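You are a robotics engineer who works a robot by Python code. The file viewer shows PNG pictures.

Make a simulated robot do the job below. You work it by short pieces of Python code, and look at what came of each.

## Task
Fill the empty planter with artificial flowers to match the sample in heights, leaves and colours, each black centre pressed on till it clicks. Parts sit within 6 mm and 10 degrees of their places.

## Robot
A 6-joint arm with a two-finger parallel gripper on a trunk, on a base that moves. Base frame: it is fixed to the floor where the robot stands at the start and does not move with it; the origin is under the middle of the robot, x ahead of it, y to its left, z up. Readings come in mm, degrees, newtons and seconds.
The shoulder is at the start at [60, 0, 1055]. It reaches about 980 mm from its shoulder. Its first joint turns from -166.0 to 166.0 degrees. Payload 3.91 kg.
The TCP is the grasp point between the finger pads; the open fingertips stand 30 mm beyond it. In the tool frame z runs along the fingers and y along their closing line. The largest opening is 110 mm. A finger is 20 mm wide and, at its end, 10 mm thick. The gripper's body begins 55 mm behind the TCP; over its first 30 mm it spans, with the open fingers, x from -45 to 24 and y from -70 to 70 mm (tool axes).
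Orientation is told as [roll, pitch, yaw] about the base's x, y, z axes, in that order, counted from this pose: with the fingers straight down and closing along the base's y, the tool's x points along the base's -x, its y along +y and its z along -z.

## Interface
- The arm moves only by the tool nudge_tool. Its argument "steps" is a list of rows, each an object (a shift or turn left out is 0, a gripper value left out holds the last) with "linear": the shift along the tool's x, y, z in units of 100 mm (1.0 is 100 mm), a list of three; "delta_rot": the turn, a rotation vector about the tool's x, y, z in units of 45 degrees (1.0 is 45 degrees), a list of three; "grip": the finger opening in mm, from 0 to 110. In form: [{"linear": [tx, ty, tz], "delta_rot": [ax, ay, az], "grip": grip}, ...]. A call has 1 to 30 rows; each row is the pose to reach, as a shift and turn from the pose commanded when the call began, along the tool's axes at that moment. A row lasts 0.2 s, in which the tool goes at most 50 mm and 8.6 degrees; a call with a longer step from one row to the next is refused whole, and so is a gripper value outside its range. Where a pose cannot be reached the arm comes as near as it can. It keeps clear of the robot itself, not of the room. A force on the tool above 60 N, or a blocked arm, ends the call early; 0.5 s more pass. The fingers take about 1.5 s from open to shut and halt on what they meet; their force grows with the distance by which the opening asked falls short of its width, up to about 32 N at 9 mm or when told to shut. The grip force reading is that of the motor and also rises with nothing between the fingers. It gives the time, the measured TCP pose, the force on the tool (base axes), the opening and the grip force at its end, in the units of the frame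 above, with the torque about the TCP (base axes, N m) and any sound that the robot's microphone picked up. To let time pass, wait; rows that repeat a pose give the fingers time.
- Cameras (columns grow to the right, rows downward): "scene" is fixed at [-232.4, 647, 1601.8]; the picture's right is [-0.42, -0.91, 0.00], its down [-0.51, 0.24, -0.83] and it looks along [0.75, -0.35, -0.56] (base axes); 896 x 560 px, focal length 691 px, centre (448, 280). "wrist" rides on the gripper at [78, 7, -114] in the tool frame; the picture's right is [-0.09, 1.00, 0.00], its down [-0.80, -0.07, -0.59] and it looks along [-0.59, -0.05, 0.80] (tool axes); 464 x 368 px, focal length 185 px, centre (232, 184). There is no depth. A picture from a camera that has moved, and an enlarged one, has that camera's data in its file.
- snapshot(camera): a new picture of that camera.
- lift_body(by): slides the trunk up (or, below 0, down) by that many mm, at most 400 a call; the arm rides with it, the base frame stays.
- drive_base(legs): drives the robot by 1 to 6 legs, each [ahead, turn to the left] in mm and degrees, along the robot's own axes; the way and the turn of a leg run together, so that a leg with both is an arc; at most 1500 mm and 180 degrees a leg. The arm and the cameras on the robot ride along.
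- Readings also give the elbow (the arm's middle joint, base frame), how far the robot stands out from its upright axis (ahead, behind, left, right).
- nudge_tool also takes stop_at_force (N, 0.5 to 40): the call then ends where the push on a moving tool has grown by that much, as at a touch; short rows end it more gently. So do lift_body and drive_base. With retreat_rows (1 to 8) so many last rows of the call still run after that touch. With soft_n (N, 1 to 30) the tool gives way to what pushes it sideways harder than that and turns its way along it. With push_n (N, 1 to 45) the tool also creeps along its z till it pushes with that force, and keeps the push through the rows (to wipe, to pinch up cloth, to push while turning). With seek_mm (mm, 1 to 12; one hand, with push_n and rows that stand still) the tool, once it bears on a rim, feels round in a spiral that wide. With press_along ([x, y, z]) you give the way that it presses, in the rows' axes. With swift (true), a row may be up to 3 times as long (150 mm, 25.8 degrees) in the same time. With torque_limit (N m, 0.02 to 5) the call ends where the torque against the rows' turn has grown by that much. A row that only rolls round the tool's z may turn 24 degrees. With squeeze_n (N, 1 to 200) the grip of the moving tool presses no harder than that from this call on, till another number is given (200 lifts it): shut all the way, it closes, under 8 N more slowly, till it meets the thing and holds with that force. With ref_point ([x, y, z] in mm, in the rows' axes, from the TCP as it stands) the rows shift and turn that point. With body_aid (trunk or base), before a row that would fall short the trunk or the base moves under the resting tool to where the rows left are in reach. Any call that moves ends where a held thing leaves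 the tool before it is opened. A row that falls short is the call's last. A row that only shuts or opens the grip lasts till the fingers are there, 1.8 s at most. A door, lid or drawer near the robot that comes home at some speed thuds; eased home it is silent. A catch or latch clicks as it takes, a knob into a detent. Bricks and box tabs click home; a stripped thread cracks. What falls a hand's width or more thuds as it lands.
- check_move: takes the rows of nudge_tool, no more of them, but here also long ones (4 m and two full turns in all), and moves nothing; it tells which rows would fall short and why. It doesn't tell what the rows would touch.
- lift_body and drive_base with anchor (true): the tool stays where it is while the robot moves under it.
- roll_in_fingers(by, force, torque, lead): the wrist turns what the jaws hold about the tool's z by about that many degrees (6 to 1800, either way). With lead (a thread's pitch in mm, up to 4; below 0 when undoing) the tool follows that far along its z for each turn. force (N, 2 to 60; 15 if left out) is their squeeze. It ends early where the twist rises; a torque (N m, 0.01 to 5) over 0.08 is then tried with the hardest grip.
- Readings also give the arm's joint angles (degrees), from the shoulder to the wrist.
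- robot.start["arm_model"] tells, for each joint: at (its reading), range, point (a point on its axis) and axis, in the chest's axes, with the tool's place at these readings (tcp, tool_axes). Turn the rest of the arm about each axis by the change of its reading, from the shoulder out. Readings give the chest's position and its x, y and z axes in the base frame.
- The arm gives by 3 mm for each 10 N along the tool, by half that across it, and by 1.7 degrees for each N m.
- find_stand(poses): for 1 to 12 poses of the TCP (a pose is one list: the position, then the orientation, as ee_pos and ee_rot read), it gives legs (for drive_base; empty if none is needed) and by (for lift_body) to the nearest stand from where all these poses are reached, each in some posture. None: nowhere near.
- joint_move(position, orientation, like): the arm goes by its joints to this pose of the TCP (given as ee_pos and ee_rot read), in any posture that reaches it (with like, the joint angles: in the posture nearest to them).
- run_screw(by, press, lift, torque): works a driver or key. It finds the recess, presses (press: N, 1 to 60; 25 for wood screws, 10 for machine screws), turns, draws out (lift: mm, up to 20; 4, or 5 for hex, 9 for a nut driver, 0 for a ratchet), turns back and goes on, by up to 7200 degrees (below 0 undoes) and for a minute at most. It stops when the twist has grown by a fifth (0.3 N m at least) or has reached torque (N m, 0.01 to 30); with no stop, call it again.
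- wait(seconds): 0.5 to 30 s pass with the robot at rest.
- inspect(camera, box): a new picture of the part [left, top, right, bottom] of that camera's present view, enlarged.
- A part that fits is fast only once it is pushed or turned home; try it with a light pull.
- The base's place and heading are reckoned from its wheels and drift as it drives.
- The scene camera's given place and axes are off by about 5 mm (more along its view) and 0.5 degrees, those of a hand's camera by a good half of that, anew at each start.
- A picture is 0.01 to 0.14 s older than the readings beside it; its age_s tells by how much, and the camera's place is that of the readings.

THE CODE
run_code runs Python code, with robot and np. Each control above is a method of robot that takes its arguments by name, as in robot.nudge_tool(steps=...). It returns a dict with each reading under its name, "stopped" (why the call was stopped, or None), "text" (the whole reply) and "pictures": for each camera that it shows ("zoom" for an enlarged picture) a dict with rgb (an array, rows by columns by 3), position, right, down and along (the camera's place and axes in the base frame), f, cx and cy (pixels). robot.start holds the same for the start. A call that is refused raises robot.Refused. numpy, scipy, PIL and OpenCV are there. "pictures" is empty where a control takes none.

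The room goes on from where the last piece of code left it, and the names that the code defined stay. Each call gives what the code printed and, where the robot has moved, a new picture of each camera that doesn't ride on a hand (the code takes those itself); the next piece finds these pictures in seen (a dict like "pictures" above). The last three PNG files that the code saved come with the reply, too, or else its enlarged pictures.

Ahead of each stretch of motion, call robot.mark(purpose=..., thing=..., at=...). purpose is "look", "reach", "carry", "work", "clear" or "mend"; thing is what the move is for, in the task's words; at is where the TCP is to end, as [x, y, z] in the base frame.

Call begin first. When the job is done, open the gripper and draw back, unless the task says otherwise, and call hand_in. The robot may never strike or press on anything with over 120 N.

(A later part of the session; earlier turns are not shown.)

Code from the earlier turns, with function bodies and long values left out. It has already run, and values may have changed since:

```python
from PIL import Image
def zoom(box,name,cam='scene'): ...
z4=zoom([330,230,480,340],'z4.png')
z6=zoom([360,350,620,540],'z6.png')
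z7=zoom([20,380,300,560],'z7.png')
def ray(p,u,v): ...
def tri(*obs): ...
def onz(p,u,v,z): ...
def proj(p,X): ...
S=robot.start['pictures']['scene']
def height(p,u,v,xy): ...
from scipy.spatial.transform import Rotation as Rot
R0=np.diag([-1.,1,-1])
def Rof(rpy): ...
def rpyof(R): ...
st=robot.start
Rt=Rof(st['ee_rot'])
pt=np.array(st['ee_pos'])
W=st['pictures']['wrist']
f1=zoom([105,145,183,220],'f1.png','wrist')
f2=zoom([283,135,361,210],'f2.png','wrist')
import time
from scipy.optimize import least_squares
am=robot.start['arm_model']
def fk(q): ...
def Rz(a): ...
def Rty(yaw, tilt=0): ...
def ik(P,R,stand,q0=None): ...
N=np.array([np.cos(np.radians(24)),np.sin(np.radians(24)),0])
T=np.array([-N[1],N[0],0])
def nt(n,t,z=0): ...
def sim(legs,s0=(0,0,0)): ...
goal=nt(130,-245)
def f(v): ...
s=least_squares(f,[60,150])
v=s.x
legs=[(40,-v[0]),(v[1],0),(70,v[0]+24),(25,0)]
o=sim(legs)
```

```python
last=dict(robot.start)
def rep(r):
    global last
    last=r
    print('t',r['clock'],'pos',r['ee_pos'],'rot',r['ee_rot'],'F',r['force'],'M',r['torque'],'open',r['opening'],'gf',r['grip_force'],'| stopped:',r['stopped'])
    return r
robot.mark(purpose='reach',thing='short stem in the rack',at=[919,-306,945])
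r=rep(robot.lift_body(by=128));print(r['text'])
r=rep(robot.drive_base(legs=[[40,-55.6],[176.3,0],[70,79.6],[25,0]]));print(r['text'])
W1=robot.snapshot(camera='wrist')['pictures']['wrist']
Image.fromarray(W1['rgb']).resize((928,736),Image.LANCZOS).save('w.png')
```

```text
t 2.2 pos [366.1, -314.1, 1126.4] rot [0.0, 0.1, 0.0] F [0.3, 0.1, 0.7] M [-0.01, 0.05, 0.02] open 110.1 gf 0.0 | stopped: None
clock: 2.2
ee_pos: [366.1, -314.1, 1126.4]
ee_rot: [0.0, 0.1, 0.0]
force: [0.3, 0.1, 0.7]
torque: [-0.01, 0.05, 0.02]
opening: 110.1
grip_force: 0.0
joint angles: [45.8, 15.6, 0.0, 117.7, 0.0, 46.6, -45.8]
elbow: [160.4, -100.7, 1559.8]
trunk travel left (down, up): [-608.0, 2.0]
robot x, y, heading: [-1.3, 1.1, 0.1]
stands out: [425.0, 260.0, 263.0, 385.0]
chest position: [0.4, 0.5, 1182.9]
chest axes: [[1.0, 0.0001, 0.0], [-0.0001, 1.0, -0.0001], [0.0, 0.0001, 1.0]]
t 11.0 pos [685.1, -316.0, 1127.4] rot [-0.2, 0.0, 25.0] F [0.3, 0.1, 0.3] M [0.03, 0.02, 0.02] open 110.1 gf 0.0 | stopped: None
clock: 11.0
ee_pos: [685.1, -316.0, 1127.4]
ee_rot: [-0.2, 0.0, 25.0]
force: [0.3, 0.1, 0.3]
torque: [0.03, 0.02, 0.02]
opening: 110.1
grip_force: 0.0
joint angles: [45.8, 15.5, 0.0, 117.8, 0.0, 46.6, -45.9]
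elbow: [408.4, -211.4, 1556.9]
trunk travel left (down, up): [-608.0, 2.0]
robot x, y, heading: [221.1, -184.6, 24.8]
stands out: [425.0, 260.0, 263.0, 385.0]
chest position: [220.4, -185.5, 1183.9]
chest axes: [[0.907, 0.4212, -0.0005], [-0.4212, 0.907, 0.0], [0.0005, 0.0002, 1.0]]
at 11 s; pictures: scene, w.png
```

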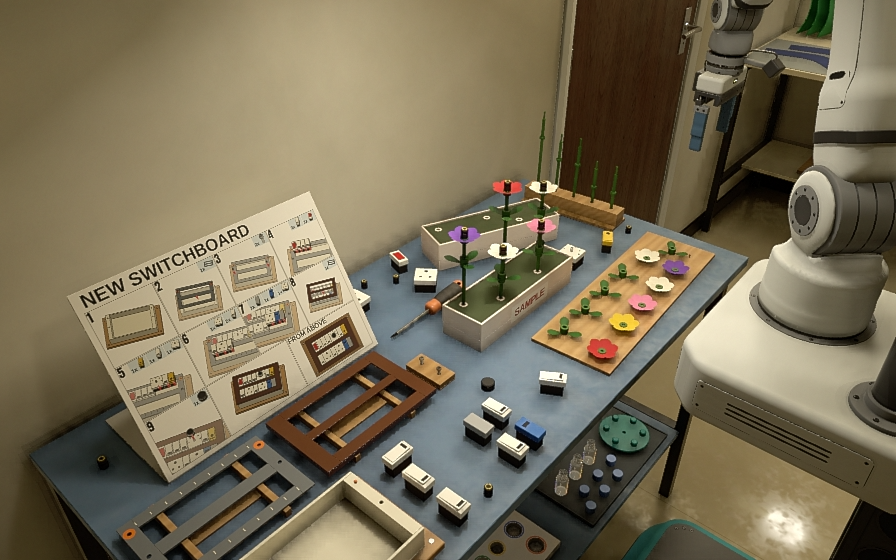

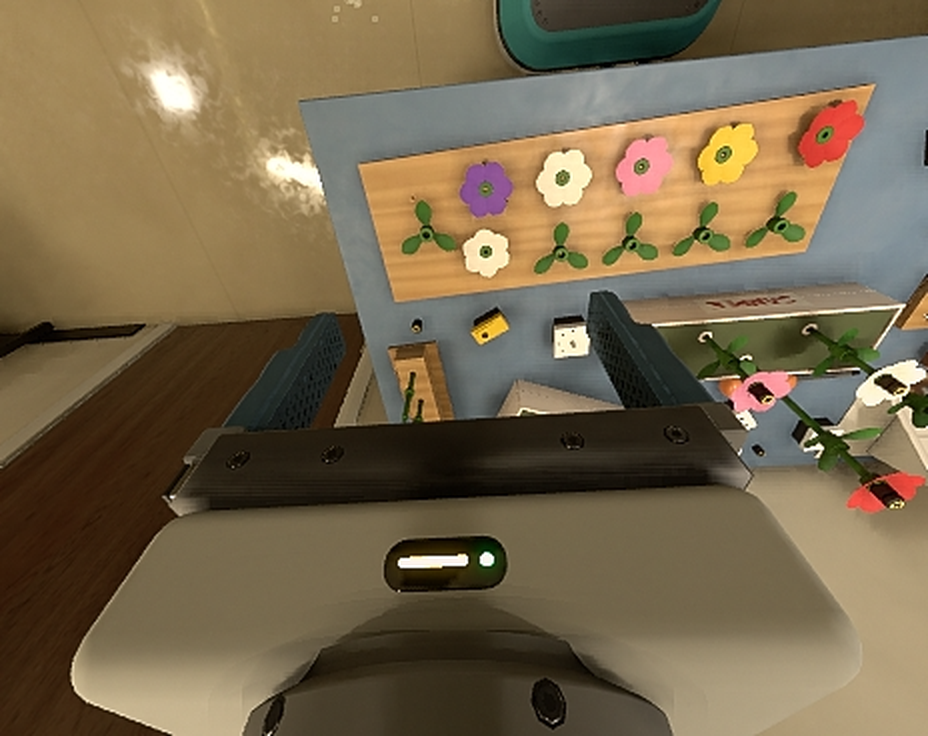

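```python
import cv2,pickle
def mosaic(cam,box=None,k=6):
    base=robot.snapshot(camera=cam);b=base['pictures'][cam];H,Wd=b['rgb'].shape[:2]
    if box is None: box=[0,0,Wd,H]
    big=cv2.resize(b['rgb'],None,fx=k,fy=k,interpolation=cv2.INTER_CUBIC)
    tw,th=Wd/k,H/k
    nx=max(1,int(np.ceil((box[2]-box[0])/(tw-2))));ny=max(1,int(np.ceil((box[3]-box[1])/(th-2))))
    for i in range(nx):
        for j in range(ny):
            l=min(box[0]+i*(tw-2),Wd-tw);t=min(box[1]+j*(th-2),H-th)
            p=robot.inspect(camera=cam,box=[float(l),float(t),float(l+tw),float(t+th)])['pictures']['zoom']
            s=b['f']*k/p['f']
            M=np.array([[s,0,b['cx']*k-0.5-s*(p['cx']-0.5)],[0,s,b['cy']*k-0.5-s*(p['cy']-0.5)]])
            w=cv2.warpAffine(p['rgb'],M,(Wd*k,H*k),flags=cv2.INTER_CUBIC,borderMode=cv2.BORDER_REPLICATE)
            m=cv2.warpAffine(np.full(p['rgb'].shape[:2],255,np.uint8),M,(Wd*k,H*k))>250
            big[m]=w[m]
    v=dict(rgb=big,position=np.array(b['position']),right=np.array(b['right']),down=np.array(b['down']),along=np.array(b['along']),f=b['f']*k,cx=b['cx']*k,cy=b['cy']*k,cam=cam,
           tp=np.array(last['ee_pos']),tr=np.array(last['ee_rot']),opening=last['opening'])
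    return v
def show(v,box,name,scale=1,gamma=0.8,marks=()):
    l,t,r_,b=[int(x) for x in box];l=max(l,0);t=max(t,0)
    a=v['rgb'][t:b,l:r_].astype(float);a=(255*(a/255)**gamma).astype('uint8')
    if scale!=1:a=cv2.resize(a,None,fx=scale,fy=scale,interpolation=cv2.INTER_CUBIC if scale>1 else cv2.INTER_AREA)
    a=np.ascontiguousarray(a)
    for m in marks:
        cv2.circle(a,(int(round(((m[0]-l)*scale-0.5)*16)),int(round(((m[1]-t)*scale-0.5)*16))),20,(0,255,255),-1,cv2.LINE_AA,4)
    if name: Image.fromarray(a).save(name)
    return a
t0=time.time()
V={}
V['w1']=mosaic('wrist',[140,20,464,265]);print(time.time()-t0)
V['s1']=mosaic('scene',[330,100,760,380]);print(time.time()-t0)
show(V['w1'],[880,250,1900,1300],'a.png');show(V['w1'],[1760,200,2784,1580],'b.png')
print(robot.snapshot(camera='wrist')['text'])
```

```text
32.04359292984009
71.95447421073914
taken
at 11 s; pictures: a.png, b.png
```

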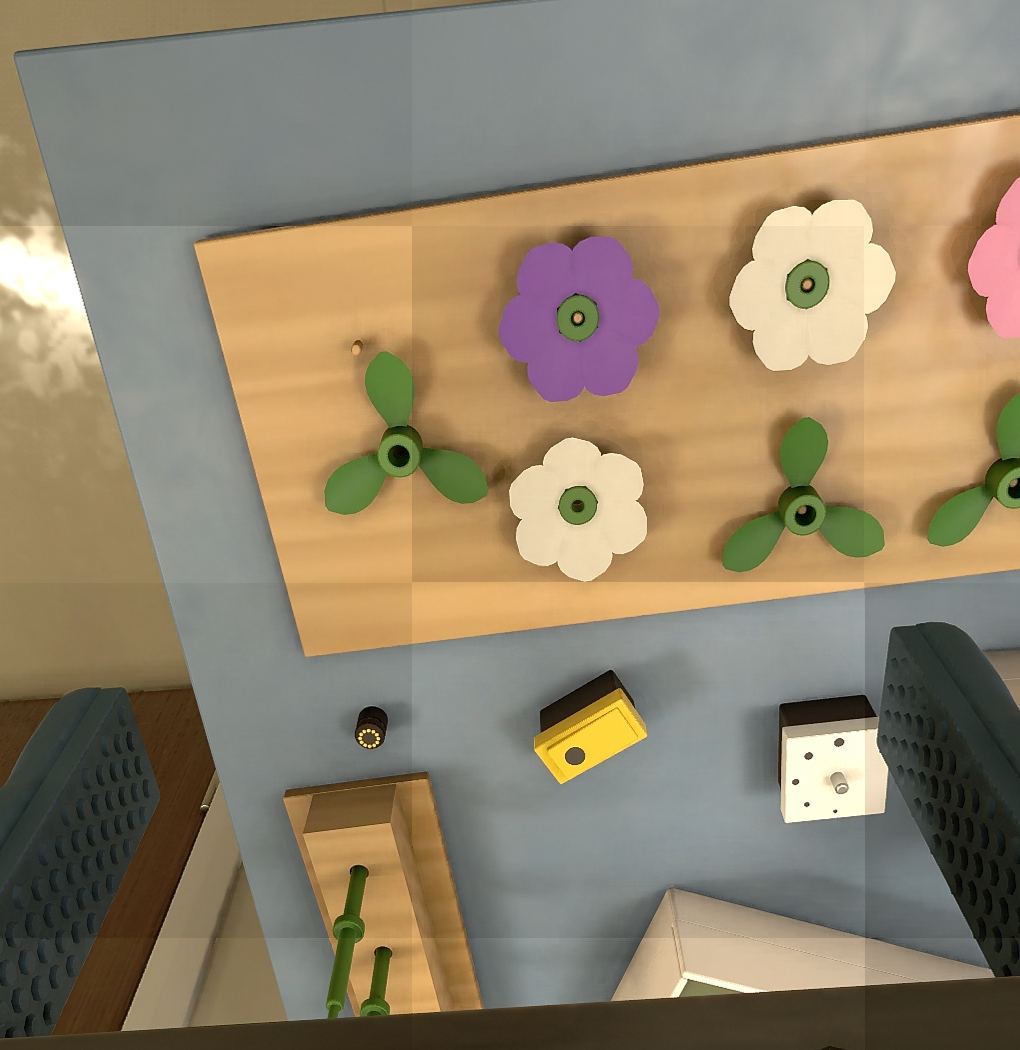

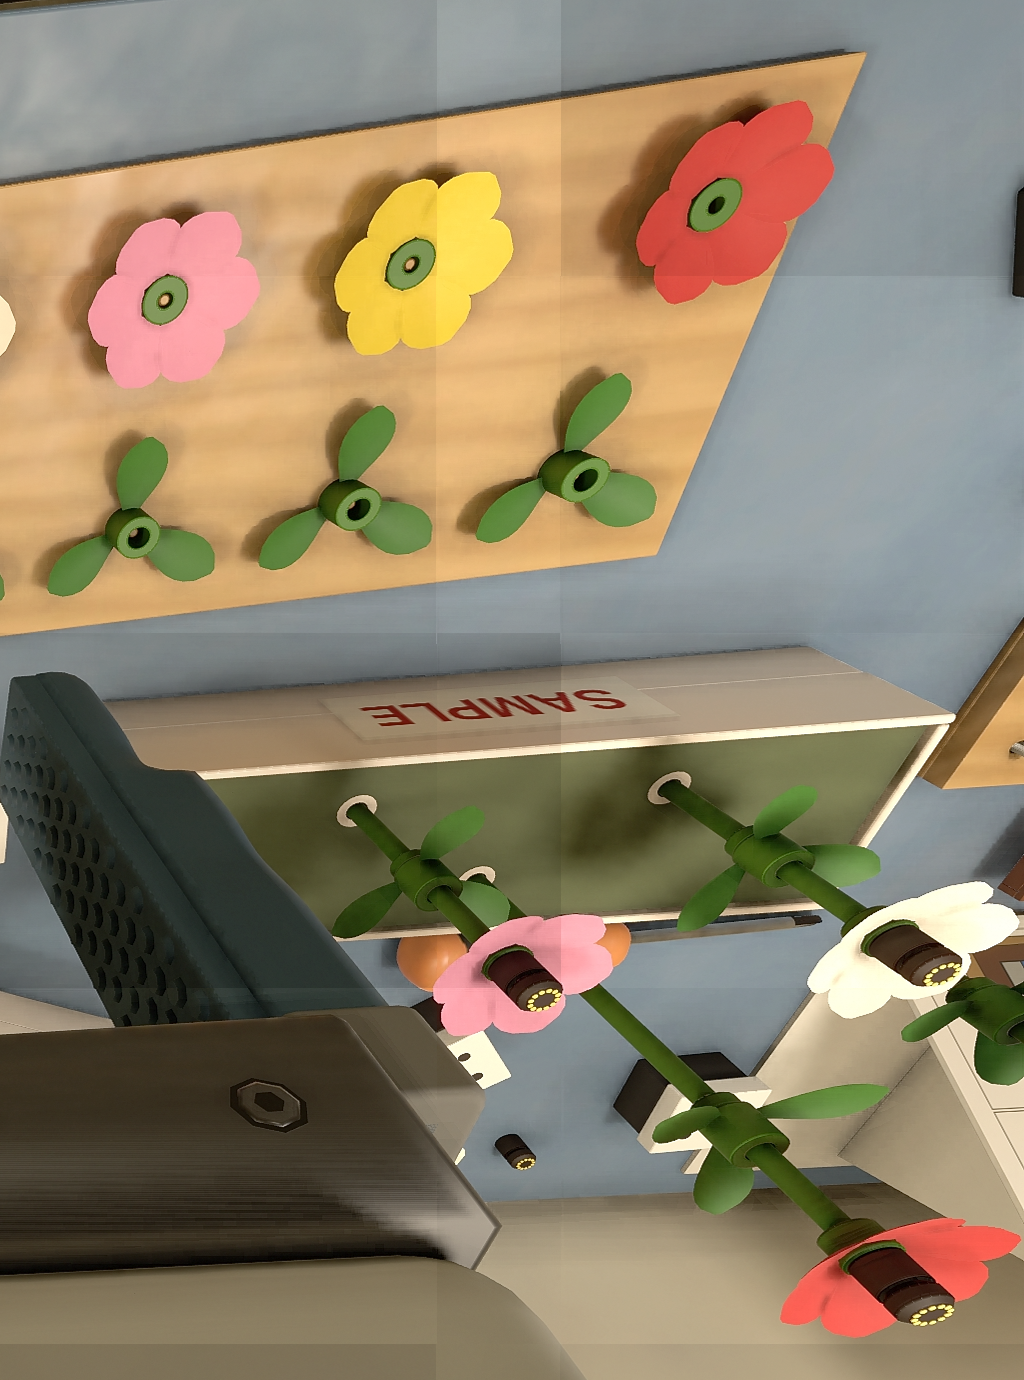

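```python
show(V['s1'],[3150,1300,4350,2300],'a.png');show(V['s1'],[2480,1000,3530,2120],'b.png');show(V['s1'],[3080,620,3880,1420],'c.png')
print(V['w1']['position'],V['w1']['tp'],V['w1']['tr'])
Rt=Rof(V['w1']['tr']);print(Rt.T@(V['w1']['position']-V['w1']['tp']))
with np.printoptions(precision=4): print(Rt.T@V['w1']['right'],Rt.T@V['w1']['down'],Rt.T@V['w1']['along'])
```

```text
[ 610.2 -341.8 1239.6] [ 685.1 -316.  1127.4] [-0.2  0.  25. ]
[  78.8    7.9 -112.2]
[-0.0881  0.9961 -0.0017] [-0.8012 -0.0719 -0.5942] [-0.592  -0.0509  0.8044]
at 11 s; pictures: a.png, b.png, c.png
```

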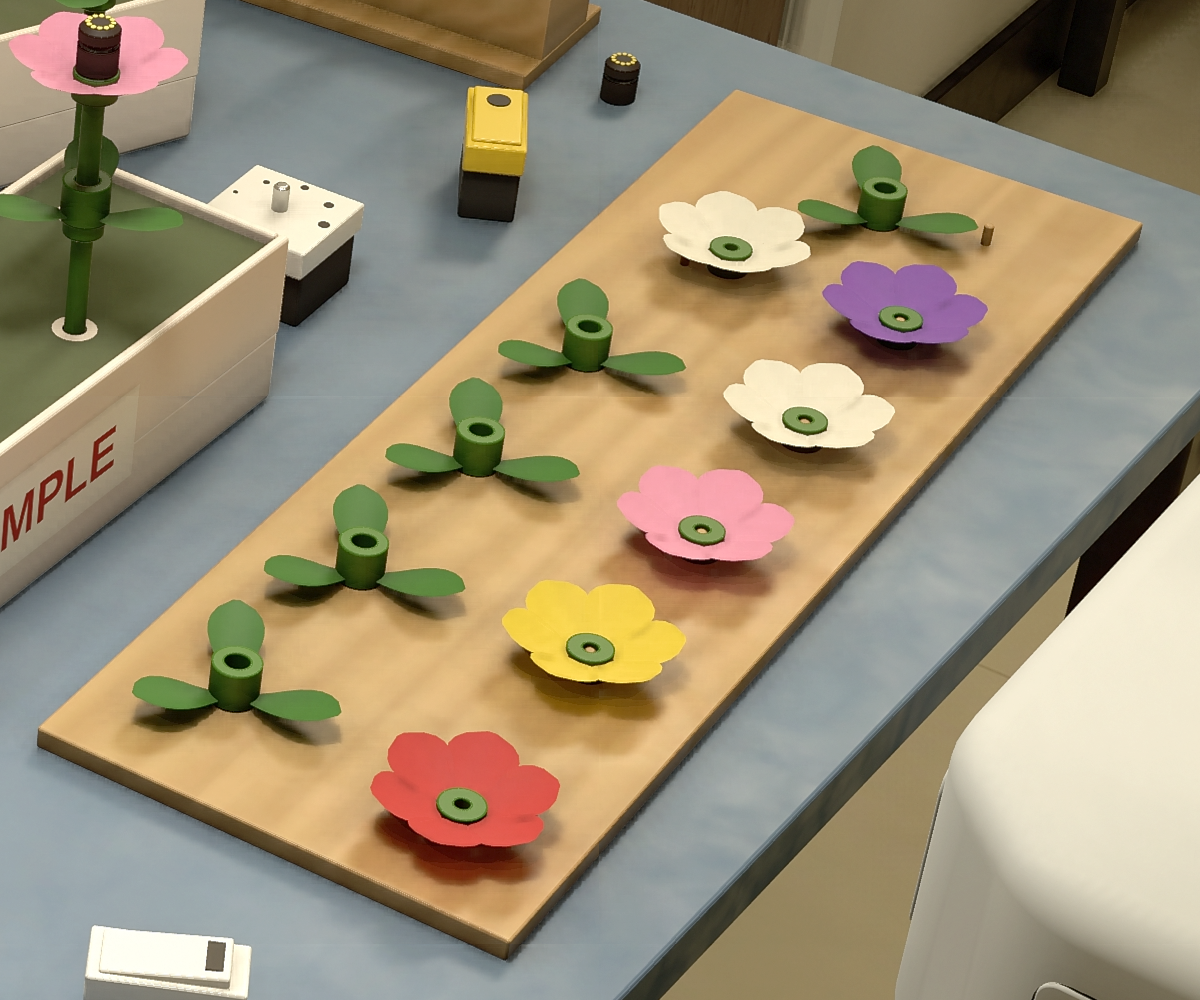

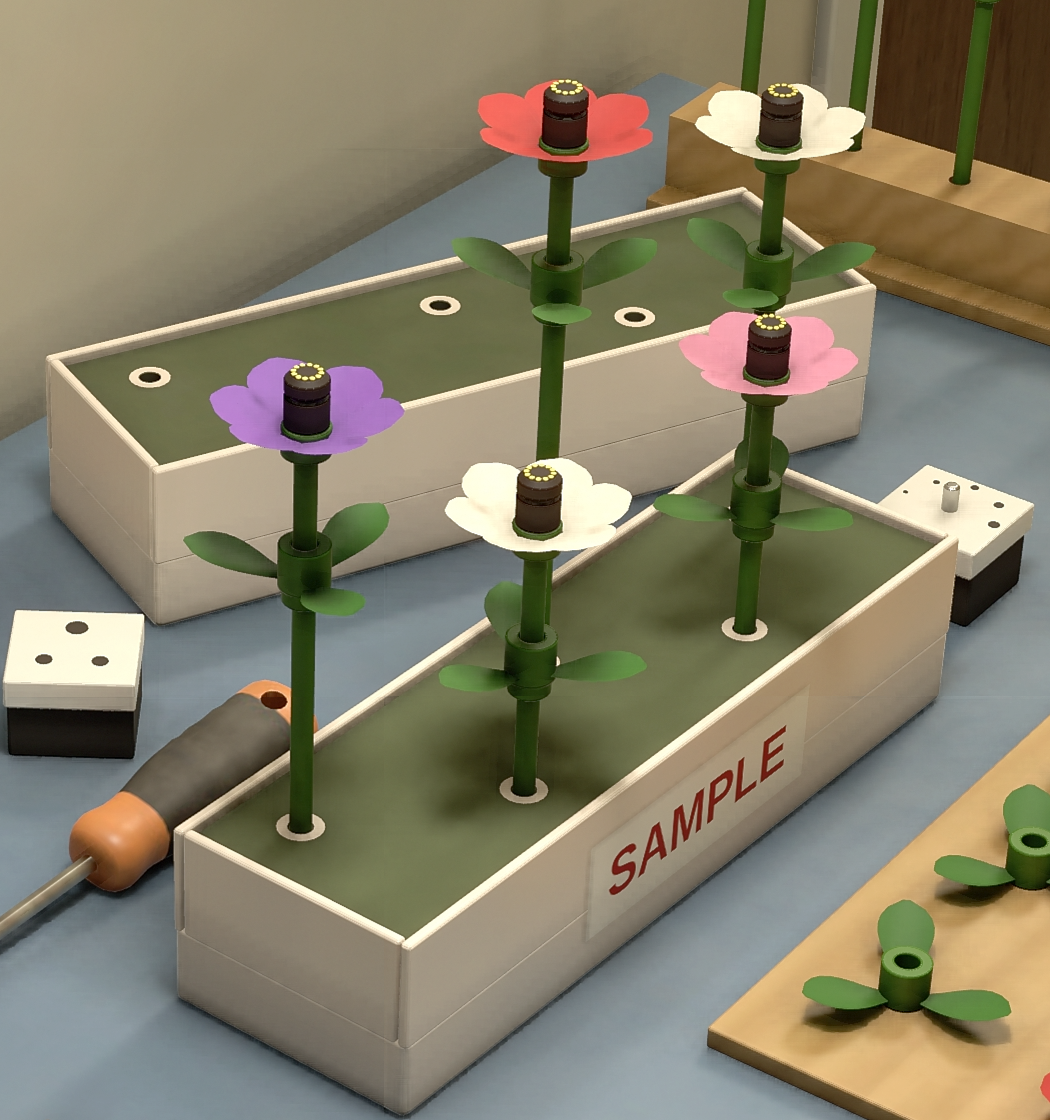

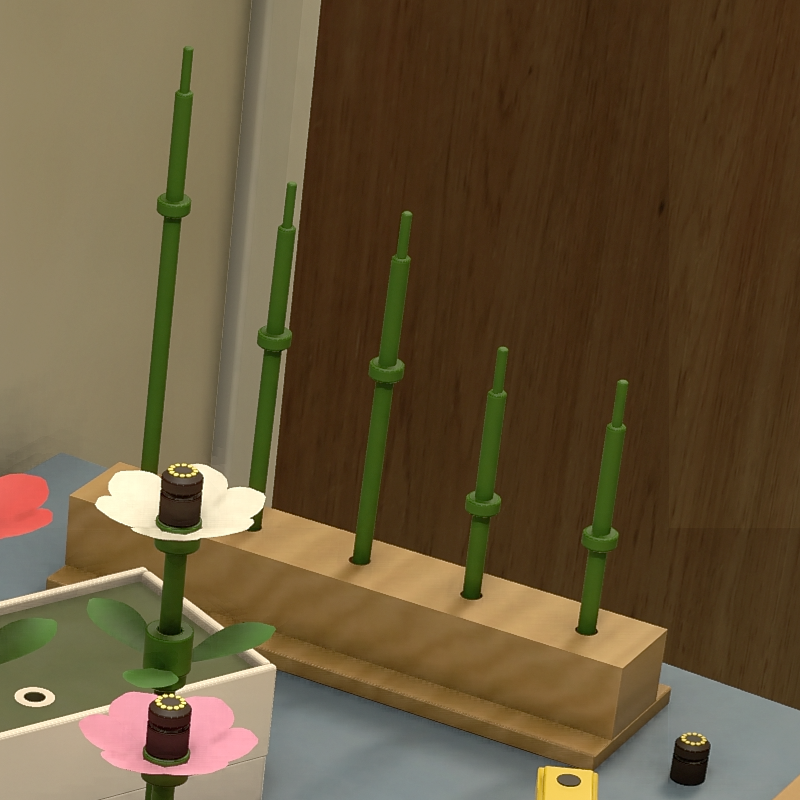

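```python
OBS=[]
def ob(view,off,d,sig=1.2):
    for k,(u,v) in d.items():
        OBS[:]=[o for o in OBS if not(o[0]==view and o[1]==k)]
        OBS.append((view,k,u+off[0],v+off[1],sig))
ob('s1',(3150,1300),dict(bl_purple=(901,318),bl_white=(805,420),bl_white2=(731,247),bl_pink=(702,529),bl_yellow=(590,648),bl_red=(462,804),lf_5=(884,188),lf_4=(589,327),lf_3=(481,429),lf_2=(363,541),lf_1=(237,661),bd_fr=(738,90),bd_nr=(1141,223),bd_nl=(508,946),bd_fl=(38,730),cap_A=(622,60),ydot=(498,100)))
ob('s1',(2480,1000),dict(so_pink=(744,629),so_white1=(523,790),so_purple=(301,827),sc_pink=(770,322),sc_white1=(540,472),sc_red=(567,88),sc_purple=(308,372),sc_white2=(782,91),so_H1=(149.5,377.5),so_H3=(440,305.5),so_H4=(635,317)))
ob('s1',(3080,620),dict(rk_5=(587,631),rk_4=(471,596),rk_3=(360,561),rk_nr=(667,630),rk_nl=(620,668),tip_5=(623,383),tip_4=(503,350),tip_3=(407,214),tip_2=(292,184),tip_1=(188,49)))
ob('w1',(880,250),dict(bl_purple=(578,318),bl_white=(808,285),bl_white2=(578,505),lf_5=(398,456),lf_4=(803,515),bd_fr=(305,656),bd_nr=(194,243),cap_A=(370,738),ydot=(575,756),rk_5=(359,872),rk_4=(383,953),rk_nr=(304,833),rk_nl=(391,825)))
ob('w1',(1760,200),dict(bl_pink=(165,300),bl_yellow=(410,264),bl_red=(716,205),lf_3=(138,538),lf_2=(357,510),lf_1=(586,481),bd_nl=(866,53),bd_fl=(657,554),so_pink=(357,811),so_white1=(669,788),sc_pink=(544,1000),sc_white1=(943,974),sc_red=(932,1316),cap_B=(526,1164)))
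def z2s(p,u,v): return ((u-p['cx'])/p['f']*V['s1']['f']+V['s1']['cx'],(v-p['cy'])/p['f']*V['s1']['f']+V['s1']['cy'])
ob('s1',(0,0),dict(cap_B=z2s(z4,401,234),cap_C=z2s(z4,239,260),cap_D=z2s(z6,443,402),cap_E=z2s(z7,265,245)),2)
def camR(p):
    M=np.array([p['right'],p['down'],p['along']]).T;U,_,Vt=np.linalg.svd(M);return U@Vt
CT=np.array([78.4,7.0,-113.8]);CR=camR(dict(right=[-0.0882,0.9961,-0.001],down=[-0.8005,-0.0717,-0.595],along=[-0.593,-0.0515,0.8036]))
FING=[((9.2,-55.05,30),f1,347.5,55),((-9.2,-55.05,30),f1,376,144),((9.2,55.05,30),f2,101,55.5),((-9.2,55.05,30),f2,88.5,146)]
CAL=dict(w=np.zeros(6),s=np.zeros(6));PTS={};VC={}
def fixed(p,c=None,vc=None):
    kind='s' if p.get('cam')=='scene' else 'w'
    c=CAL[kind] if c is None else c
    R=camR(p);q=dict(p);q['position']=np.array(p['position'])+R@c[:3];R=R@Rot.from_rotvec(np.radians(c[3:])).as_matrix()
    if vc is not None: q['position']=q['position']+vc[:3];R=Rot.from_rotvec(np.radians(vc[3:])).as_matrix()@R
    q['right'],q['down'],q['along']=R.T;return q
def F(n): return fixed(V[n],vc=VC.get(n))
LEVEL={'bl':814,'lf':820,'bd':802,'cap':813,'so':857,'rk':835}
def BA(verbose=True,psig=0.4,rsig=0.06):
    names=sorted({o[1] for o in OBS});views=sorted({o[0] for o in OBS});wv=[v for v in views if V[v]['cam']=='wrist']
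    names=[n for n in names if n.split('_')[0] in LEVEL or sum(o[1]==n for o in OBS)>1]
    obs=[o for o in OBS if o[1] in names];lv=list(LEVEL)
    for n in names:
        if n not in PTS:
            oo=[(F(o[0]),o[2],o[3]) for o in obs if o[1]==n]
            PTS[n]=tri(*oo)[0] if len(oo)>1 else onz(*oo[0],LEVEL[n.split('_')[0]])
    x0=np.r_[CAL['w'],CAL['s'],[LEVEL[k] for k in lv],np.ravel([VC.get(v,np.zeros(6)) for v in wv]),np.ravel([PTS[n] for n in names])]
    i1=12+len(lv);i2=i1+6*len(wv)
    def res(x):
        cams={v:(fixed(V[v],x[:6],x[i1+6*wv.index(v):][:6]) if v in wv else fixed(V[v],x[6:12])) for v in views};P=dict(zip(names,x[i2:].reshape(-1,3)))
        r=[(proj(cams[o[0]],P[o[1]])-[o[2],o[3]])/o[4] for o in obs]
        for X,p,u,v in FING:
            q=fixed(dict(position=CT,right=CR[:,0],down=CR[:,1],along=CR[:,2],f=p['f'],cx=p['cx'],cy=p['cy']),x[:6]);r.append((proj(q,X)-[u,v])/2.5)
        r+= [x[:3]/3,x[3:6]/0.3,x[6:9]/15,x[9:12]/1.0,(x[12:i1]-[LEVEL[k] for k in lv])/100,x[i1:i2]/np.tile([psig]*3+[rsig]*3,len(wv))]
        r.append(np.array([(P[n][2]-x[12+lv.index(n.split('_')[0])])/0.2 for n in names if n.split('_')[0] in lv]))
        return np.concatenate(r)
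    s=least_squares(res,x0,loss='soft_l1',f_scale=1.5,x_scale='jac');x=s.x
    CAL['w'],CAL['s']=x[:6],x[6:12]
    for i,k in enumerate(lv): LEVEL[k]=x[12+i]
    for i,v in enumerate(wv): VC[v]=x[i1+6*i:i1+6*i+6]
    PTS.update(zip(names,x[i2:].reshape(-1,3)))
    sd=np.sqrt(np.diag(np.linalg.pinv(s.jac.T@s.jac)))
    with np.printoptions(precision=2):
        print('w',CAL['w'],'sd',sd[:6]);print('s',CAL['s']);print({k:(round(float(v),1),round(float(sd[12+i]),1)) for i,(k,v) in enumerate(LEVEL.items())})
        for v in wv: print(v,VC[v])
    rr=s.fun[:2*len(obs)].reshape(-1,2);print('rms',np.sqrt((rr**2).mean()).round(2),[(o[0],o[1],(e*o[4]).round(1).tolist()) for o,e in zip(obs,rr) if np.hypot(*e)>2],s.fun[2*len(obs):][:8]*2.5)
    if verbose:
        for i,n in enumerate(names): print(n,PTS[n],sd[i2+3*i:i2+3*i+3])
BA()
```

```text
w [ 2.37  2.25 -1.04  1.4  -0.58 -0.18] sd [0.77 0.96 0.68 0.33 0.24 0.18]
s [ 4.98  3.88 -0.21  0.08 -0.18 -0.45]
{'bl': (809.2, 5.1), 'lf': (813.4, 5.0), 'bd': (798.9, 5.2), 'cap': (822.5, 5.3), 'so': (852.0, 4.7), 'rk': (831.7, 4.9)}
w1 [ 0.    0.    0.   -0.03  0.01 -0.  ]
rms 2.79 [('s1', 'cap_A', [7.2, -15.8]), ('w1', 'cap_A', [18.2, 1.2]), ('w1', 'bd_fl', [2.8, 1.9]), ('w1', 'so_white1', [0.7, 2.7]), ('w1', 'cap_B', [-2.3, -26.4]), ('s1', 'cap_B', [-4.8, 1.8])] [ 0.1  0.8 -0.2 -1.1 -0.8 -1.3  1.2  2. ]
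bd_fl [605.9  85.5 798.6] [2.3 4.9 5.2]
bd_fr [ 836.6 -359.7  798.9] [3.2 1.8 5.2]
bd_nl [463.8  13.4 799. ] [2.6 4.1 5.2]
bd_nr [ 696.  -433.6  798.9] [1.9 2.  5.2]
bl_pink [ 596.4 -155.7  809.2] [1.6 2.4 5.1]
bl_purple [ 670.4 -298.4  809.2] [1.7 1.4 5.1]
bl_red [512.4  -3.4 809.2] [2.2 3.9 5.1]
bl_white [ 633.4 -226.8  809.2] [1.6 1.7 5.1]
bl_white2 [ 732.5 -273.6  809.2] [2.1 1.5 5.1]
bl_yellow [559.5 -84.5 809.1] [1.8 3.1 5.1]
cap_A [ 850.8 -315.1  822.3] [4.  6.4 5.3]
cap_B [867.7 254.1 822.6] [4.3 7.  5.3]
cap_C [877.  317.  822.5] [4.7 7.6 5.3]
cap_D [319.6 324.  822.5] [4.3 7.7 5.3]
cap_E [594.7 812.8 822.5] [ 4.8 12.9  5.3]
lf_1 [594.3  23.2 813.4] [1.9 4.2 5. ]
lf_2 [631.4 -48.1 813.3] [1.8 3.5 5. ]
lf_3 [ 668.1 -119.3  813.4] [1.8 2.7 5. ]
lf_4 [ 705.2 -190.8  813.4] [1.9 2.1 5. ]
lf_5 [ 737.2 -345.1  813.4] [2.1 1.5 5. ]
rk_3 [1004.  -260.6  831.7] [5.  2.4 4.9]
rk_4 [ 960.2 -284.8  831.6] [4.5 2.  4.9]
rk_5 [ 916.8 -309.   831.7] [4.  1.8 4.9]
rk_nl [ 886.6 -302.6  831.7] [3.6 1.7 4.9]
rk_nr [ 904.4 -338.   831.7] [3.9 1.8 4.9]
sc_pink [727.4   7.  967.3] [2.1 4.1 3.4]
sc_red [ 740.    77.8 1056.3] [2.2 4.9 2.7]
sc_white1 [677.3 115.6 966.4] [2.1 5.3 3.5]
so_H1 [958.9 117.7 852. ] [5.  5.5 4.7]
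so_H3 [964.1  -3.  852. ] [4.8 4.4 4.7]
so_H4 [926.8 -65.2 852. ] [4.3 3.7 4.7]
so_pink [726.1   6.8 852.1] [2.3 4.1 4.7]
so_purple [686.6 187.2 852. ] [2.6 6.  4.7]
so_white1 [676.  115.5 851.9] [2.3 5.3 4.7]
ydot [ 828.  -237.7  827.9] [3.  1.9 4.9]
at 11 s; pictures: none, as the robot has not moved
```

```python
OBS[:]=[o for o in OBS if not(o[0]=='w1' and o[1]=='cap_B')]
LEVEL['cap']=810
for k in list(PTS):
    if k.startswith('cap'): del PTS[k]
BA()
print(onz(F('w1'),1760+526,200+1164,LEVEL['cap']))
print(proj(F('s1'),onz(F('w1'),1760+526,200+1164,LEVEL['cap']))/6)
```

```text
w [ 0.55 -1.24 -1.59  0.16 -0.02  0.02] sd [0.61 0.63 0.66 0.2  0.18 0.17]
s [ 5.7  -0.45 -2.63  0.09 -0.46 -0.35]
{'bl': (812.2, 5.0), 'lf': (817.0, 4.9), 'bd': (802.4, 5.1), 'cap': (811.7, 5.1), 'so': (857.3, 4.5), 'rk': (834.9, 4.8)}
w1 [ 0.  0. -0. -0.  0. -0.]
rms 0.3 [] [-0.2  1.5 -0.1 -1.3 -0.4 -1.1  0.8  0.8]
bd_fl [609.7  90.5 802.4] [1.8 5.  5.1]
bd_fr [ 841.  -354.1  802.5] [3.  1.3 5.1]
bd_nl [468.3  16.9 802.4] [2.3 4.2 5.1]
bd_nr [ 700.2 -427.5  802.5] [1.6 1.6 5.1]
bl_pink [ 601.  -151.7  812.2] [1.2 2.3 5. ]
bl_purple [ 675.  -293.8  812.2] [1.4 1.1 5. ]
bl_red [516.5   0.5 812.3] [1.9 4.  5. ]
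bl_white [ 638.  -222.6  812.2] [1.2 1.6 5. ]
bl_white2 [ 737.  -268.8  812.2] [1.9 1.3 5. ]
bl_yellow [563.9 -80.6 812.2] [1.5 3.1 5. ]
cap_A [ 865.8 -316.7  811.7] [3.3 1.3 5.1]
cap_B [894.4 249.4 811.7] [4.6 6.8 5.1]
cap_C [903.5 315.6 811.7] [4.9 7.5 5.1]
cap_D [333.4 321.5 811.7] [4.  7.6 5.1]
cap_E [615.1 821.5 811.7] [ 4.6 13.1  5.1]
lf_1 [598.1  27.9 817.1] [1.6 4.3 4.9]
lf_2 [635.4 -43.5 817. ] [1.5 3.5 4.9]
lf_3 [ 672.3 -114.7  817.1] [1.5 2.7 4.9]
lf_4 [ 709.5 -186.1  817. ] [1.7 2.  4.9]
lf_5 [ 741.3 -339.9  817. ] [1.9 1.1 4.9]
rk_3 [1009.4 -255.5  834.9] [5.  2.  4.8]
rk_4 [ 965.8 -279.6  834.9] [4.4 1.6 4.8]
rk_5 [ 921.8 -303.9  834.9] [3.9 1.4 4.8]
rk_nl [ 891.4 -297.5  835. ] [3.5 1.4 4.8]
rk_nr [ 909.2 -332.8  835. ] [3.7 1.4 4.8]
sc_pink [729.8  11.9 972. ] [2.  4.1 3.3]
sc_red [ 741.    83.1 1062.1] [2.2 4.9 2.4]
sc_white1 [678.7 120.7 972. ] [1.9 5.3 3.3]
so_H1 [962.1 123.3 857.3] [4.8 5.5 4.5]
so_H3 [967.    2.9 857.3] [4.7 4.3 4.5]
so_H4 [929.3 -59.  857.3] [4.2 3.6 4.5]
so_pink [729.3  12.  857.3] [2.1 4.1 4.5]
so_purple [689.3 192.2 857.3] [2.4 6.1 4.5]
so_white1 [678.5 120.9 857.2] [2.  5.3 4.5]
ydot [ 832.6 -232.6  831.3] [2.9 1.7 4.8]
[903.1 313.6 811.7]
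[365. 281.]
at 11 s; pictures: none, as the robot has not moved
```

```python
ob('w1',(1760,200),dict(cap_C=(526,1164)))
s1=F('s1');w1_=F('w1')
def pol(X,c): d=X-c;return np.array([np.hypot(d[0],d[1]),np.degrees(np.arctan2(d[1],d[0])),d[2]])
for a,b in [((685,366),(808,418)),((581,279),(727,569)),((499,348),(883,552))]:
    X,e=tri((s1,a[0]+3150,a[1]+1300),(w1_,b[0]+880,b[1]+250));print('L4 tip',pol(X,PTS['lf_4']),e)
# sample leaves
def sam(name,c,pairs):
    for a,b in pairs:
        X,e=tri((s1,a[0]+2480,a[1]+1000),(w1_,b[0]+1760,b[1]+200));print(name,pol(X,c),e)
sam('white1',PTS['so_white1'],[((647,664),(815,789)),((500,582),(681,928)),((439,676),(880,862))])
sam('pink',PTS['so_pink'],[((853,518),(482,808)),((654,504),(508,915))])
red=np.r_[PTS['sc_red'][:2],857.3]
sam('red',red,[((657,242),(654,1135)),((452,243),(718,1213)),((562,318),(889,1092))])
print('sample axis',pol(PTS['so_white1'],PTS['so_pink']),'empty axis',pol(PTS['so_H1'],PTS['so_H3']))
def ortho(v,c,z,half=60,s=6,yaw=0):
    n=int(2*half*s);g=(np.arange(n)+.5)/s-half;a,b=np.meshgrid(g,g);Rr=Rz(yaw)
    X=np.array([c[0],c[1],z])+(-b[...,None])*Rr[:,0]+(-a[...,None])*Rr[:,1]   # up = +x, left = +y
    d=X-v['position'];w=d@v['along']
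    mu=v['cx']+v['f']*(d@v['right'])/w-.5;mv=v['cy']+v['f']*(d@v['down'])/w-.5
    return cv2.remap(v['rgb'],mu.astype('float32'),mv.astype('float32'),cv2.INTER_CUBIC)
show(V['s1'],[3150+600,1300+440,3150+820,1300+600],'a.png',4)
show(V['s1'],[3150+250,1300+470,3150+480,1300+620],'b.png',4)
show(V['s1'],[2480+440,1000+60,2480+680,1000+350],'c.png',4)
```

```text
L4 tip [  36.2 -154.    -1.1] [0.0, 0.0]
L4 tip [ 34.7 -31.   -2.1] [0.6, 0.6]
L4 tip [36.5 86.6 -0.3] [0.2, 0.2]
white1 [  36.6 -138.9   57.7] [0.5, 0.5]
white1 [ 35.4 -13.2  53.7] [0.8, 0.8]
white1 [ 35.7 106.8  55.1] [3.4, 3.4]
pink [  37.1 -156.5   58.3] [0.0, 0.0]
pink [35.5 87.4 54.6] [1.8, 1.8]
red [ 36.9 -82.5 144.7] [1.9, 1.9]
red [ 35.9  36.  143.4] [0.1, 0.1]
red [ 35.5 154.3 145.9] [0.5, 0.5]
sample axis [120.2 115.   -0. ] empty axis [120.5  92.3   0. ]
at 11 s; pictures: a.png, b.png, c.png
```

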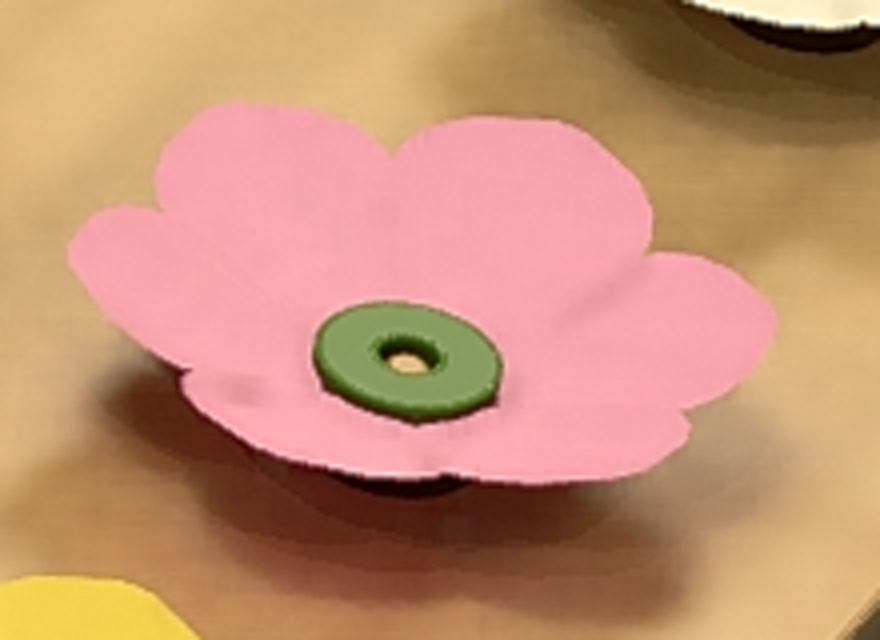

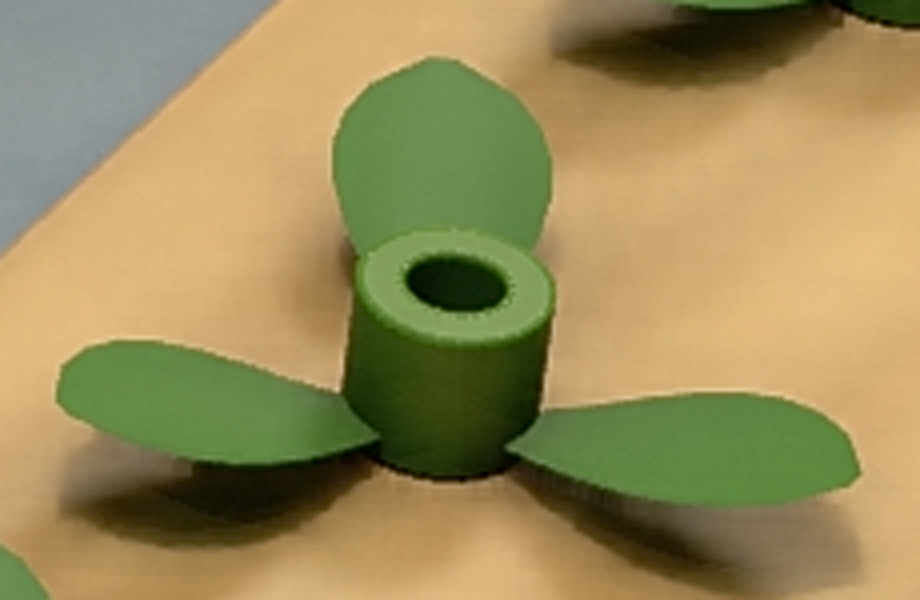

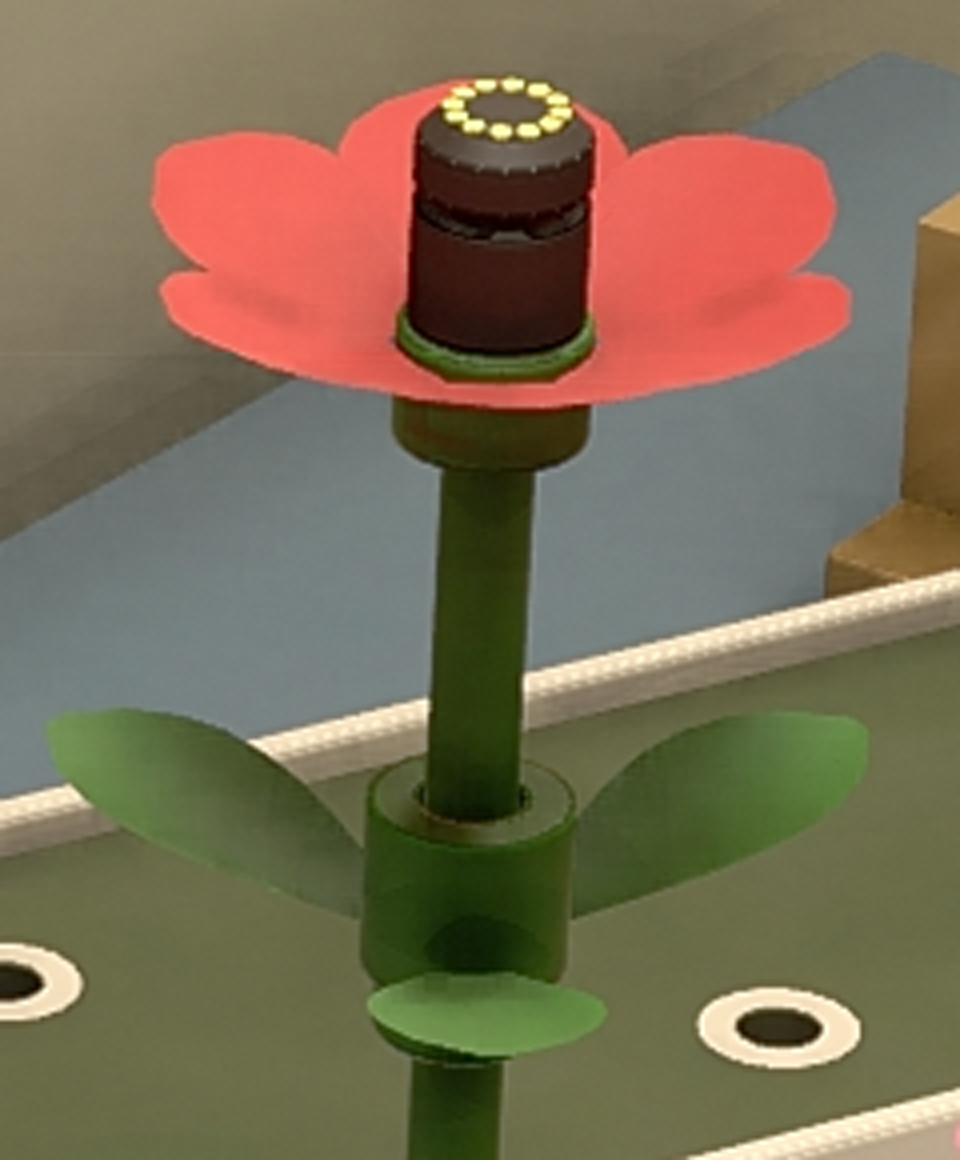

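```python
g=zoom([660,0,830,160],'a.png')
gq=fixed(dict(g,cam='scene'))
def toolpose(v):
    R=camR(v)@CR.T;return np.array(v['position'])-R@CT,R
tp,tR=toolpose(V['w1']);print(tp,rpyof(tR))
mk=[proj(gq,tp+tR@np.array(x)) for x in [(0,0,0),(10,55,30),(-10,55,30),(10,-55,30),(78,7,-114),(-45,70,-55),(24,70,-55),(24,-70,-55),(0,0,-135),(0,0,-205),(130,7,-160)]]
show(g,[0,0,896,560],'a.png',1.5,marks=mk)
# sample leaves of purple and white2 from the scene alone: tips at hub-top height
for nm,key,tips in [('purple','sc_purple',[(184,538),(384,507),(362,603)]),('white2','sc_white2',[(690,221),(875,247),(738,300)])]:
    o,d=ray(s1,*[ (x[2],x[3]) for x in OBS if x[1]==key][0]);c=o+d*(1017-o[2])/d[2]
    print(nm,c,[pol(onz(s1,u+2480,v+1000,857.3+101),c) for u,v in tips])
for a,b in [((794,520),(140,387)),]: pass
Image.fromarray(np.hstack([ortho(w1_,PTS[k],818,40,5) for k in ('bl_purple','bl_white','bl_white2','bl_pink')])).save('b.png')
```

```text
a.png (560, 896, 3) 2418.0 -591.5 980.0
[ 684.2 -315.3 1125.7] [-0.2  0.1 25. ]
purple [ 689.8  192.  1017. ] [array([ 35.8,  58.2, -58.7]), array([ 32.6, -71.5, -58.7]), array([  34.3, -177.1,  -58.7])]
white2 [ 791.5  -25.3 1017. ] [array([ 32.6,  21.9, -58.7]), array([  36. , -107.7,  -58.7]), array([ 34.9, 133.1, -58.7])]
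at 11 s; pictures: a.png, b.png
```

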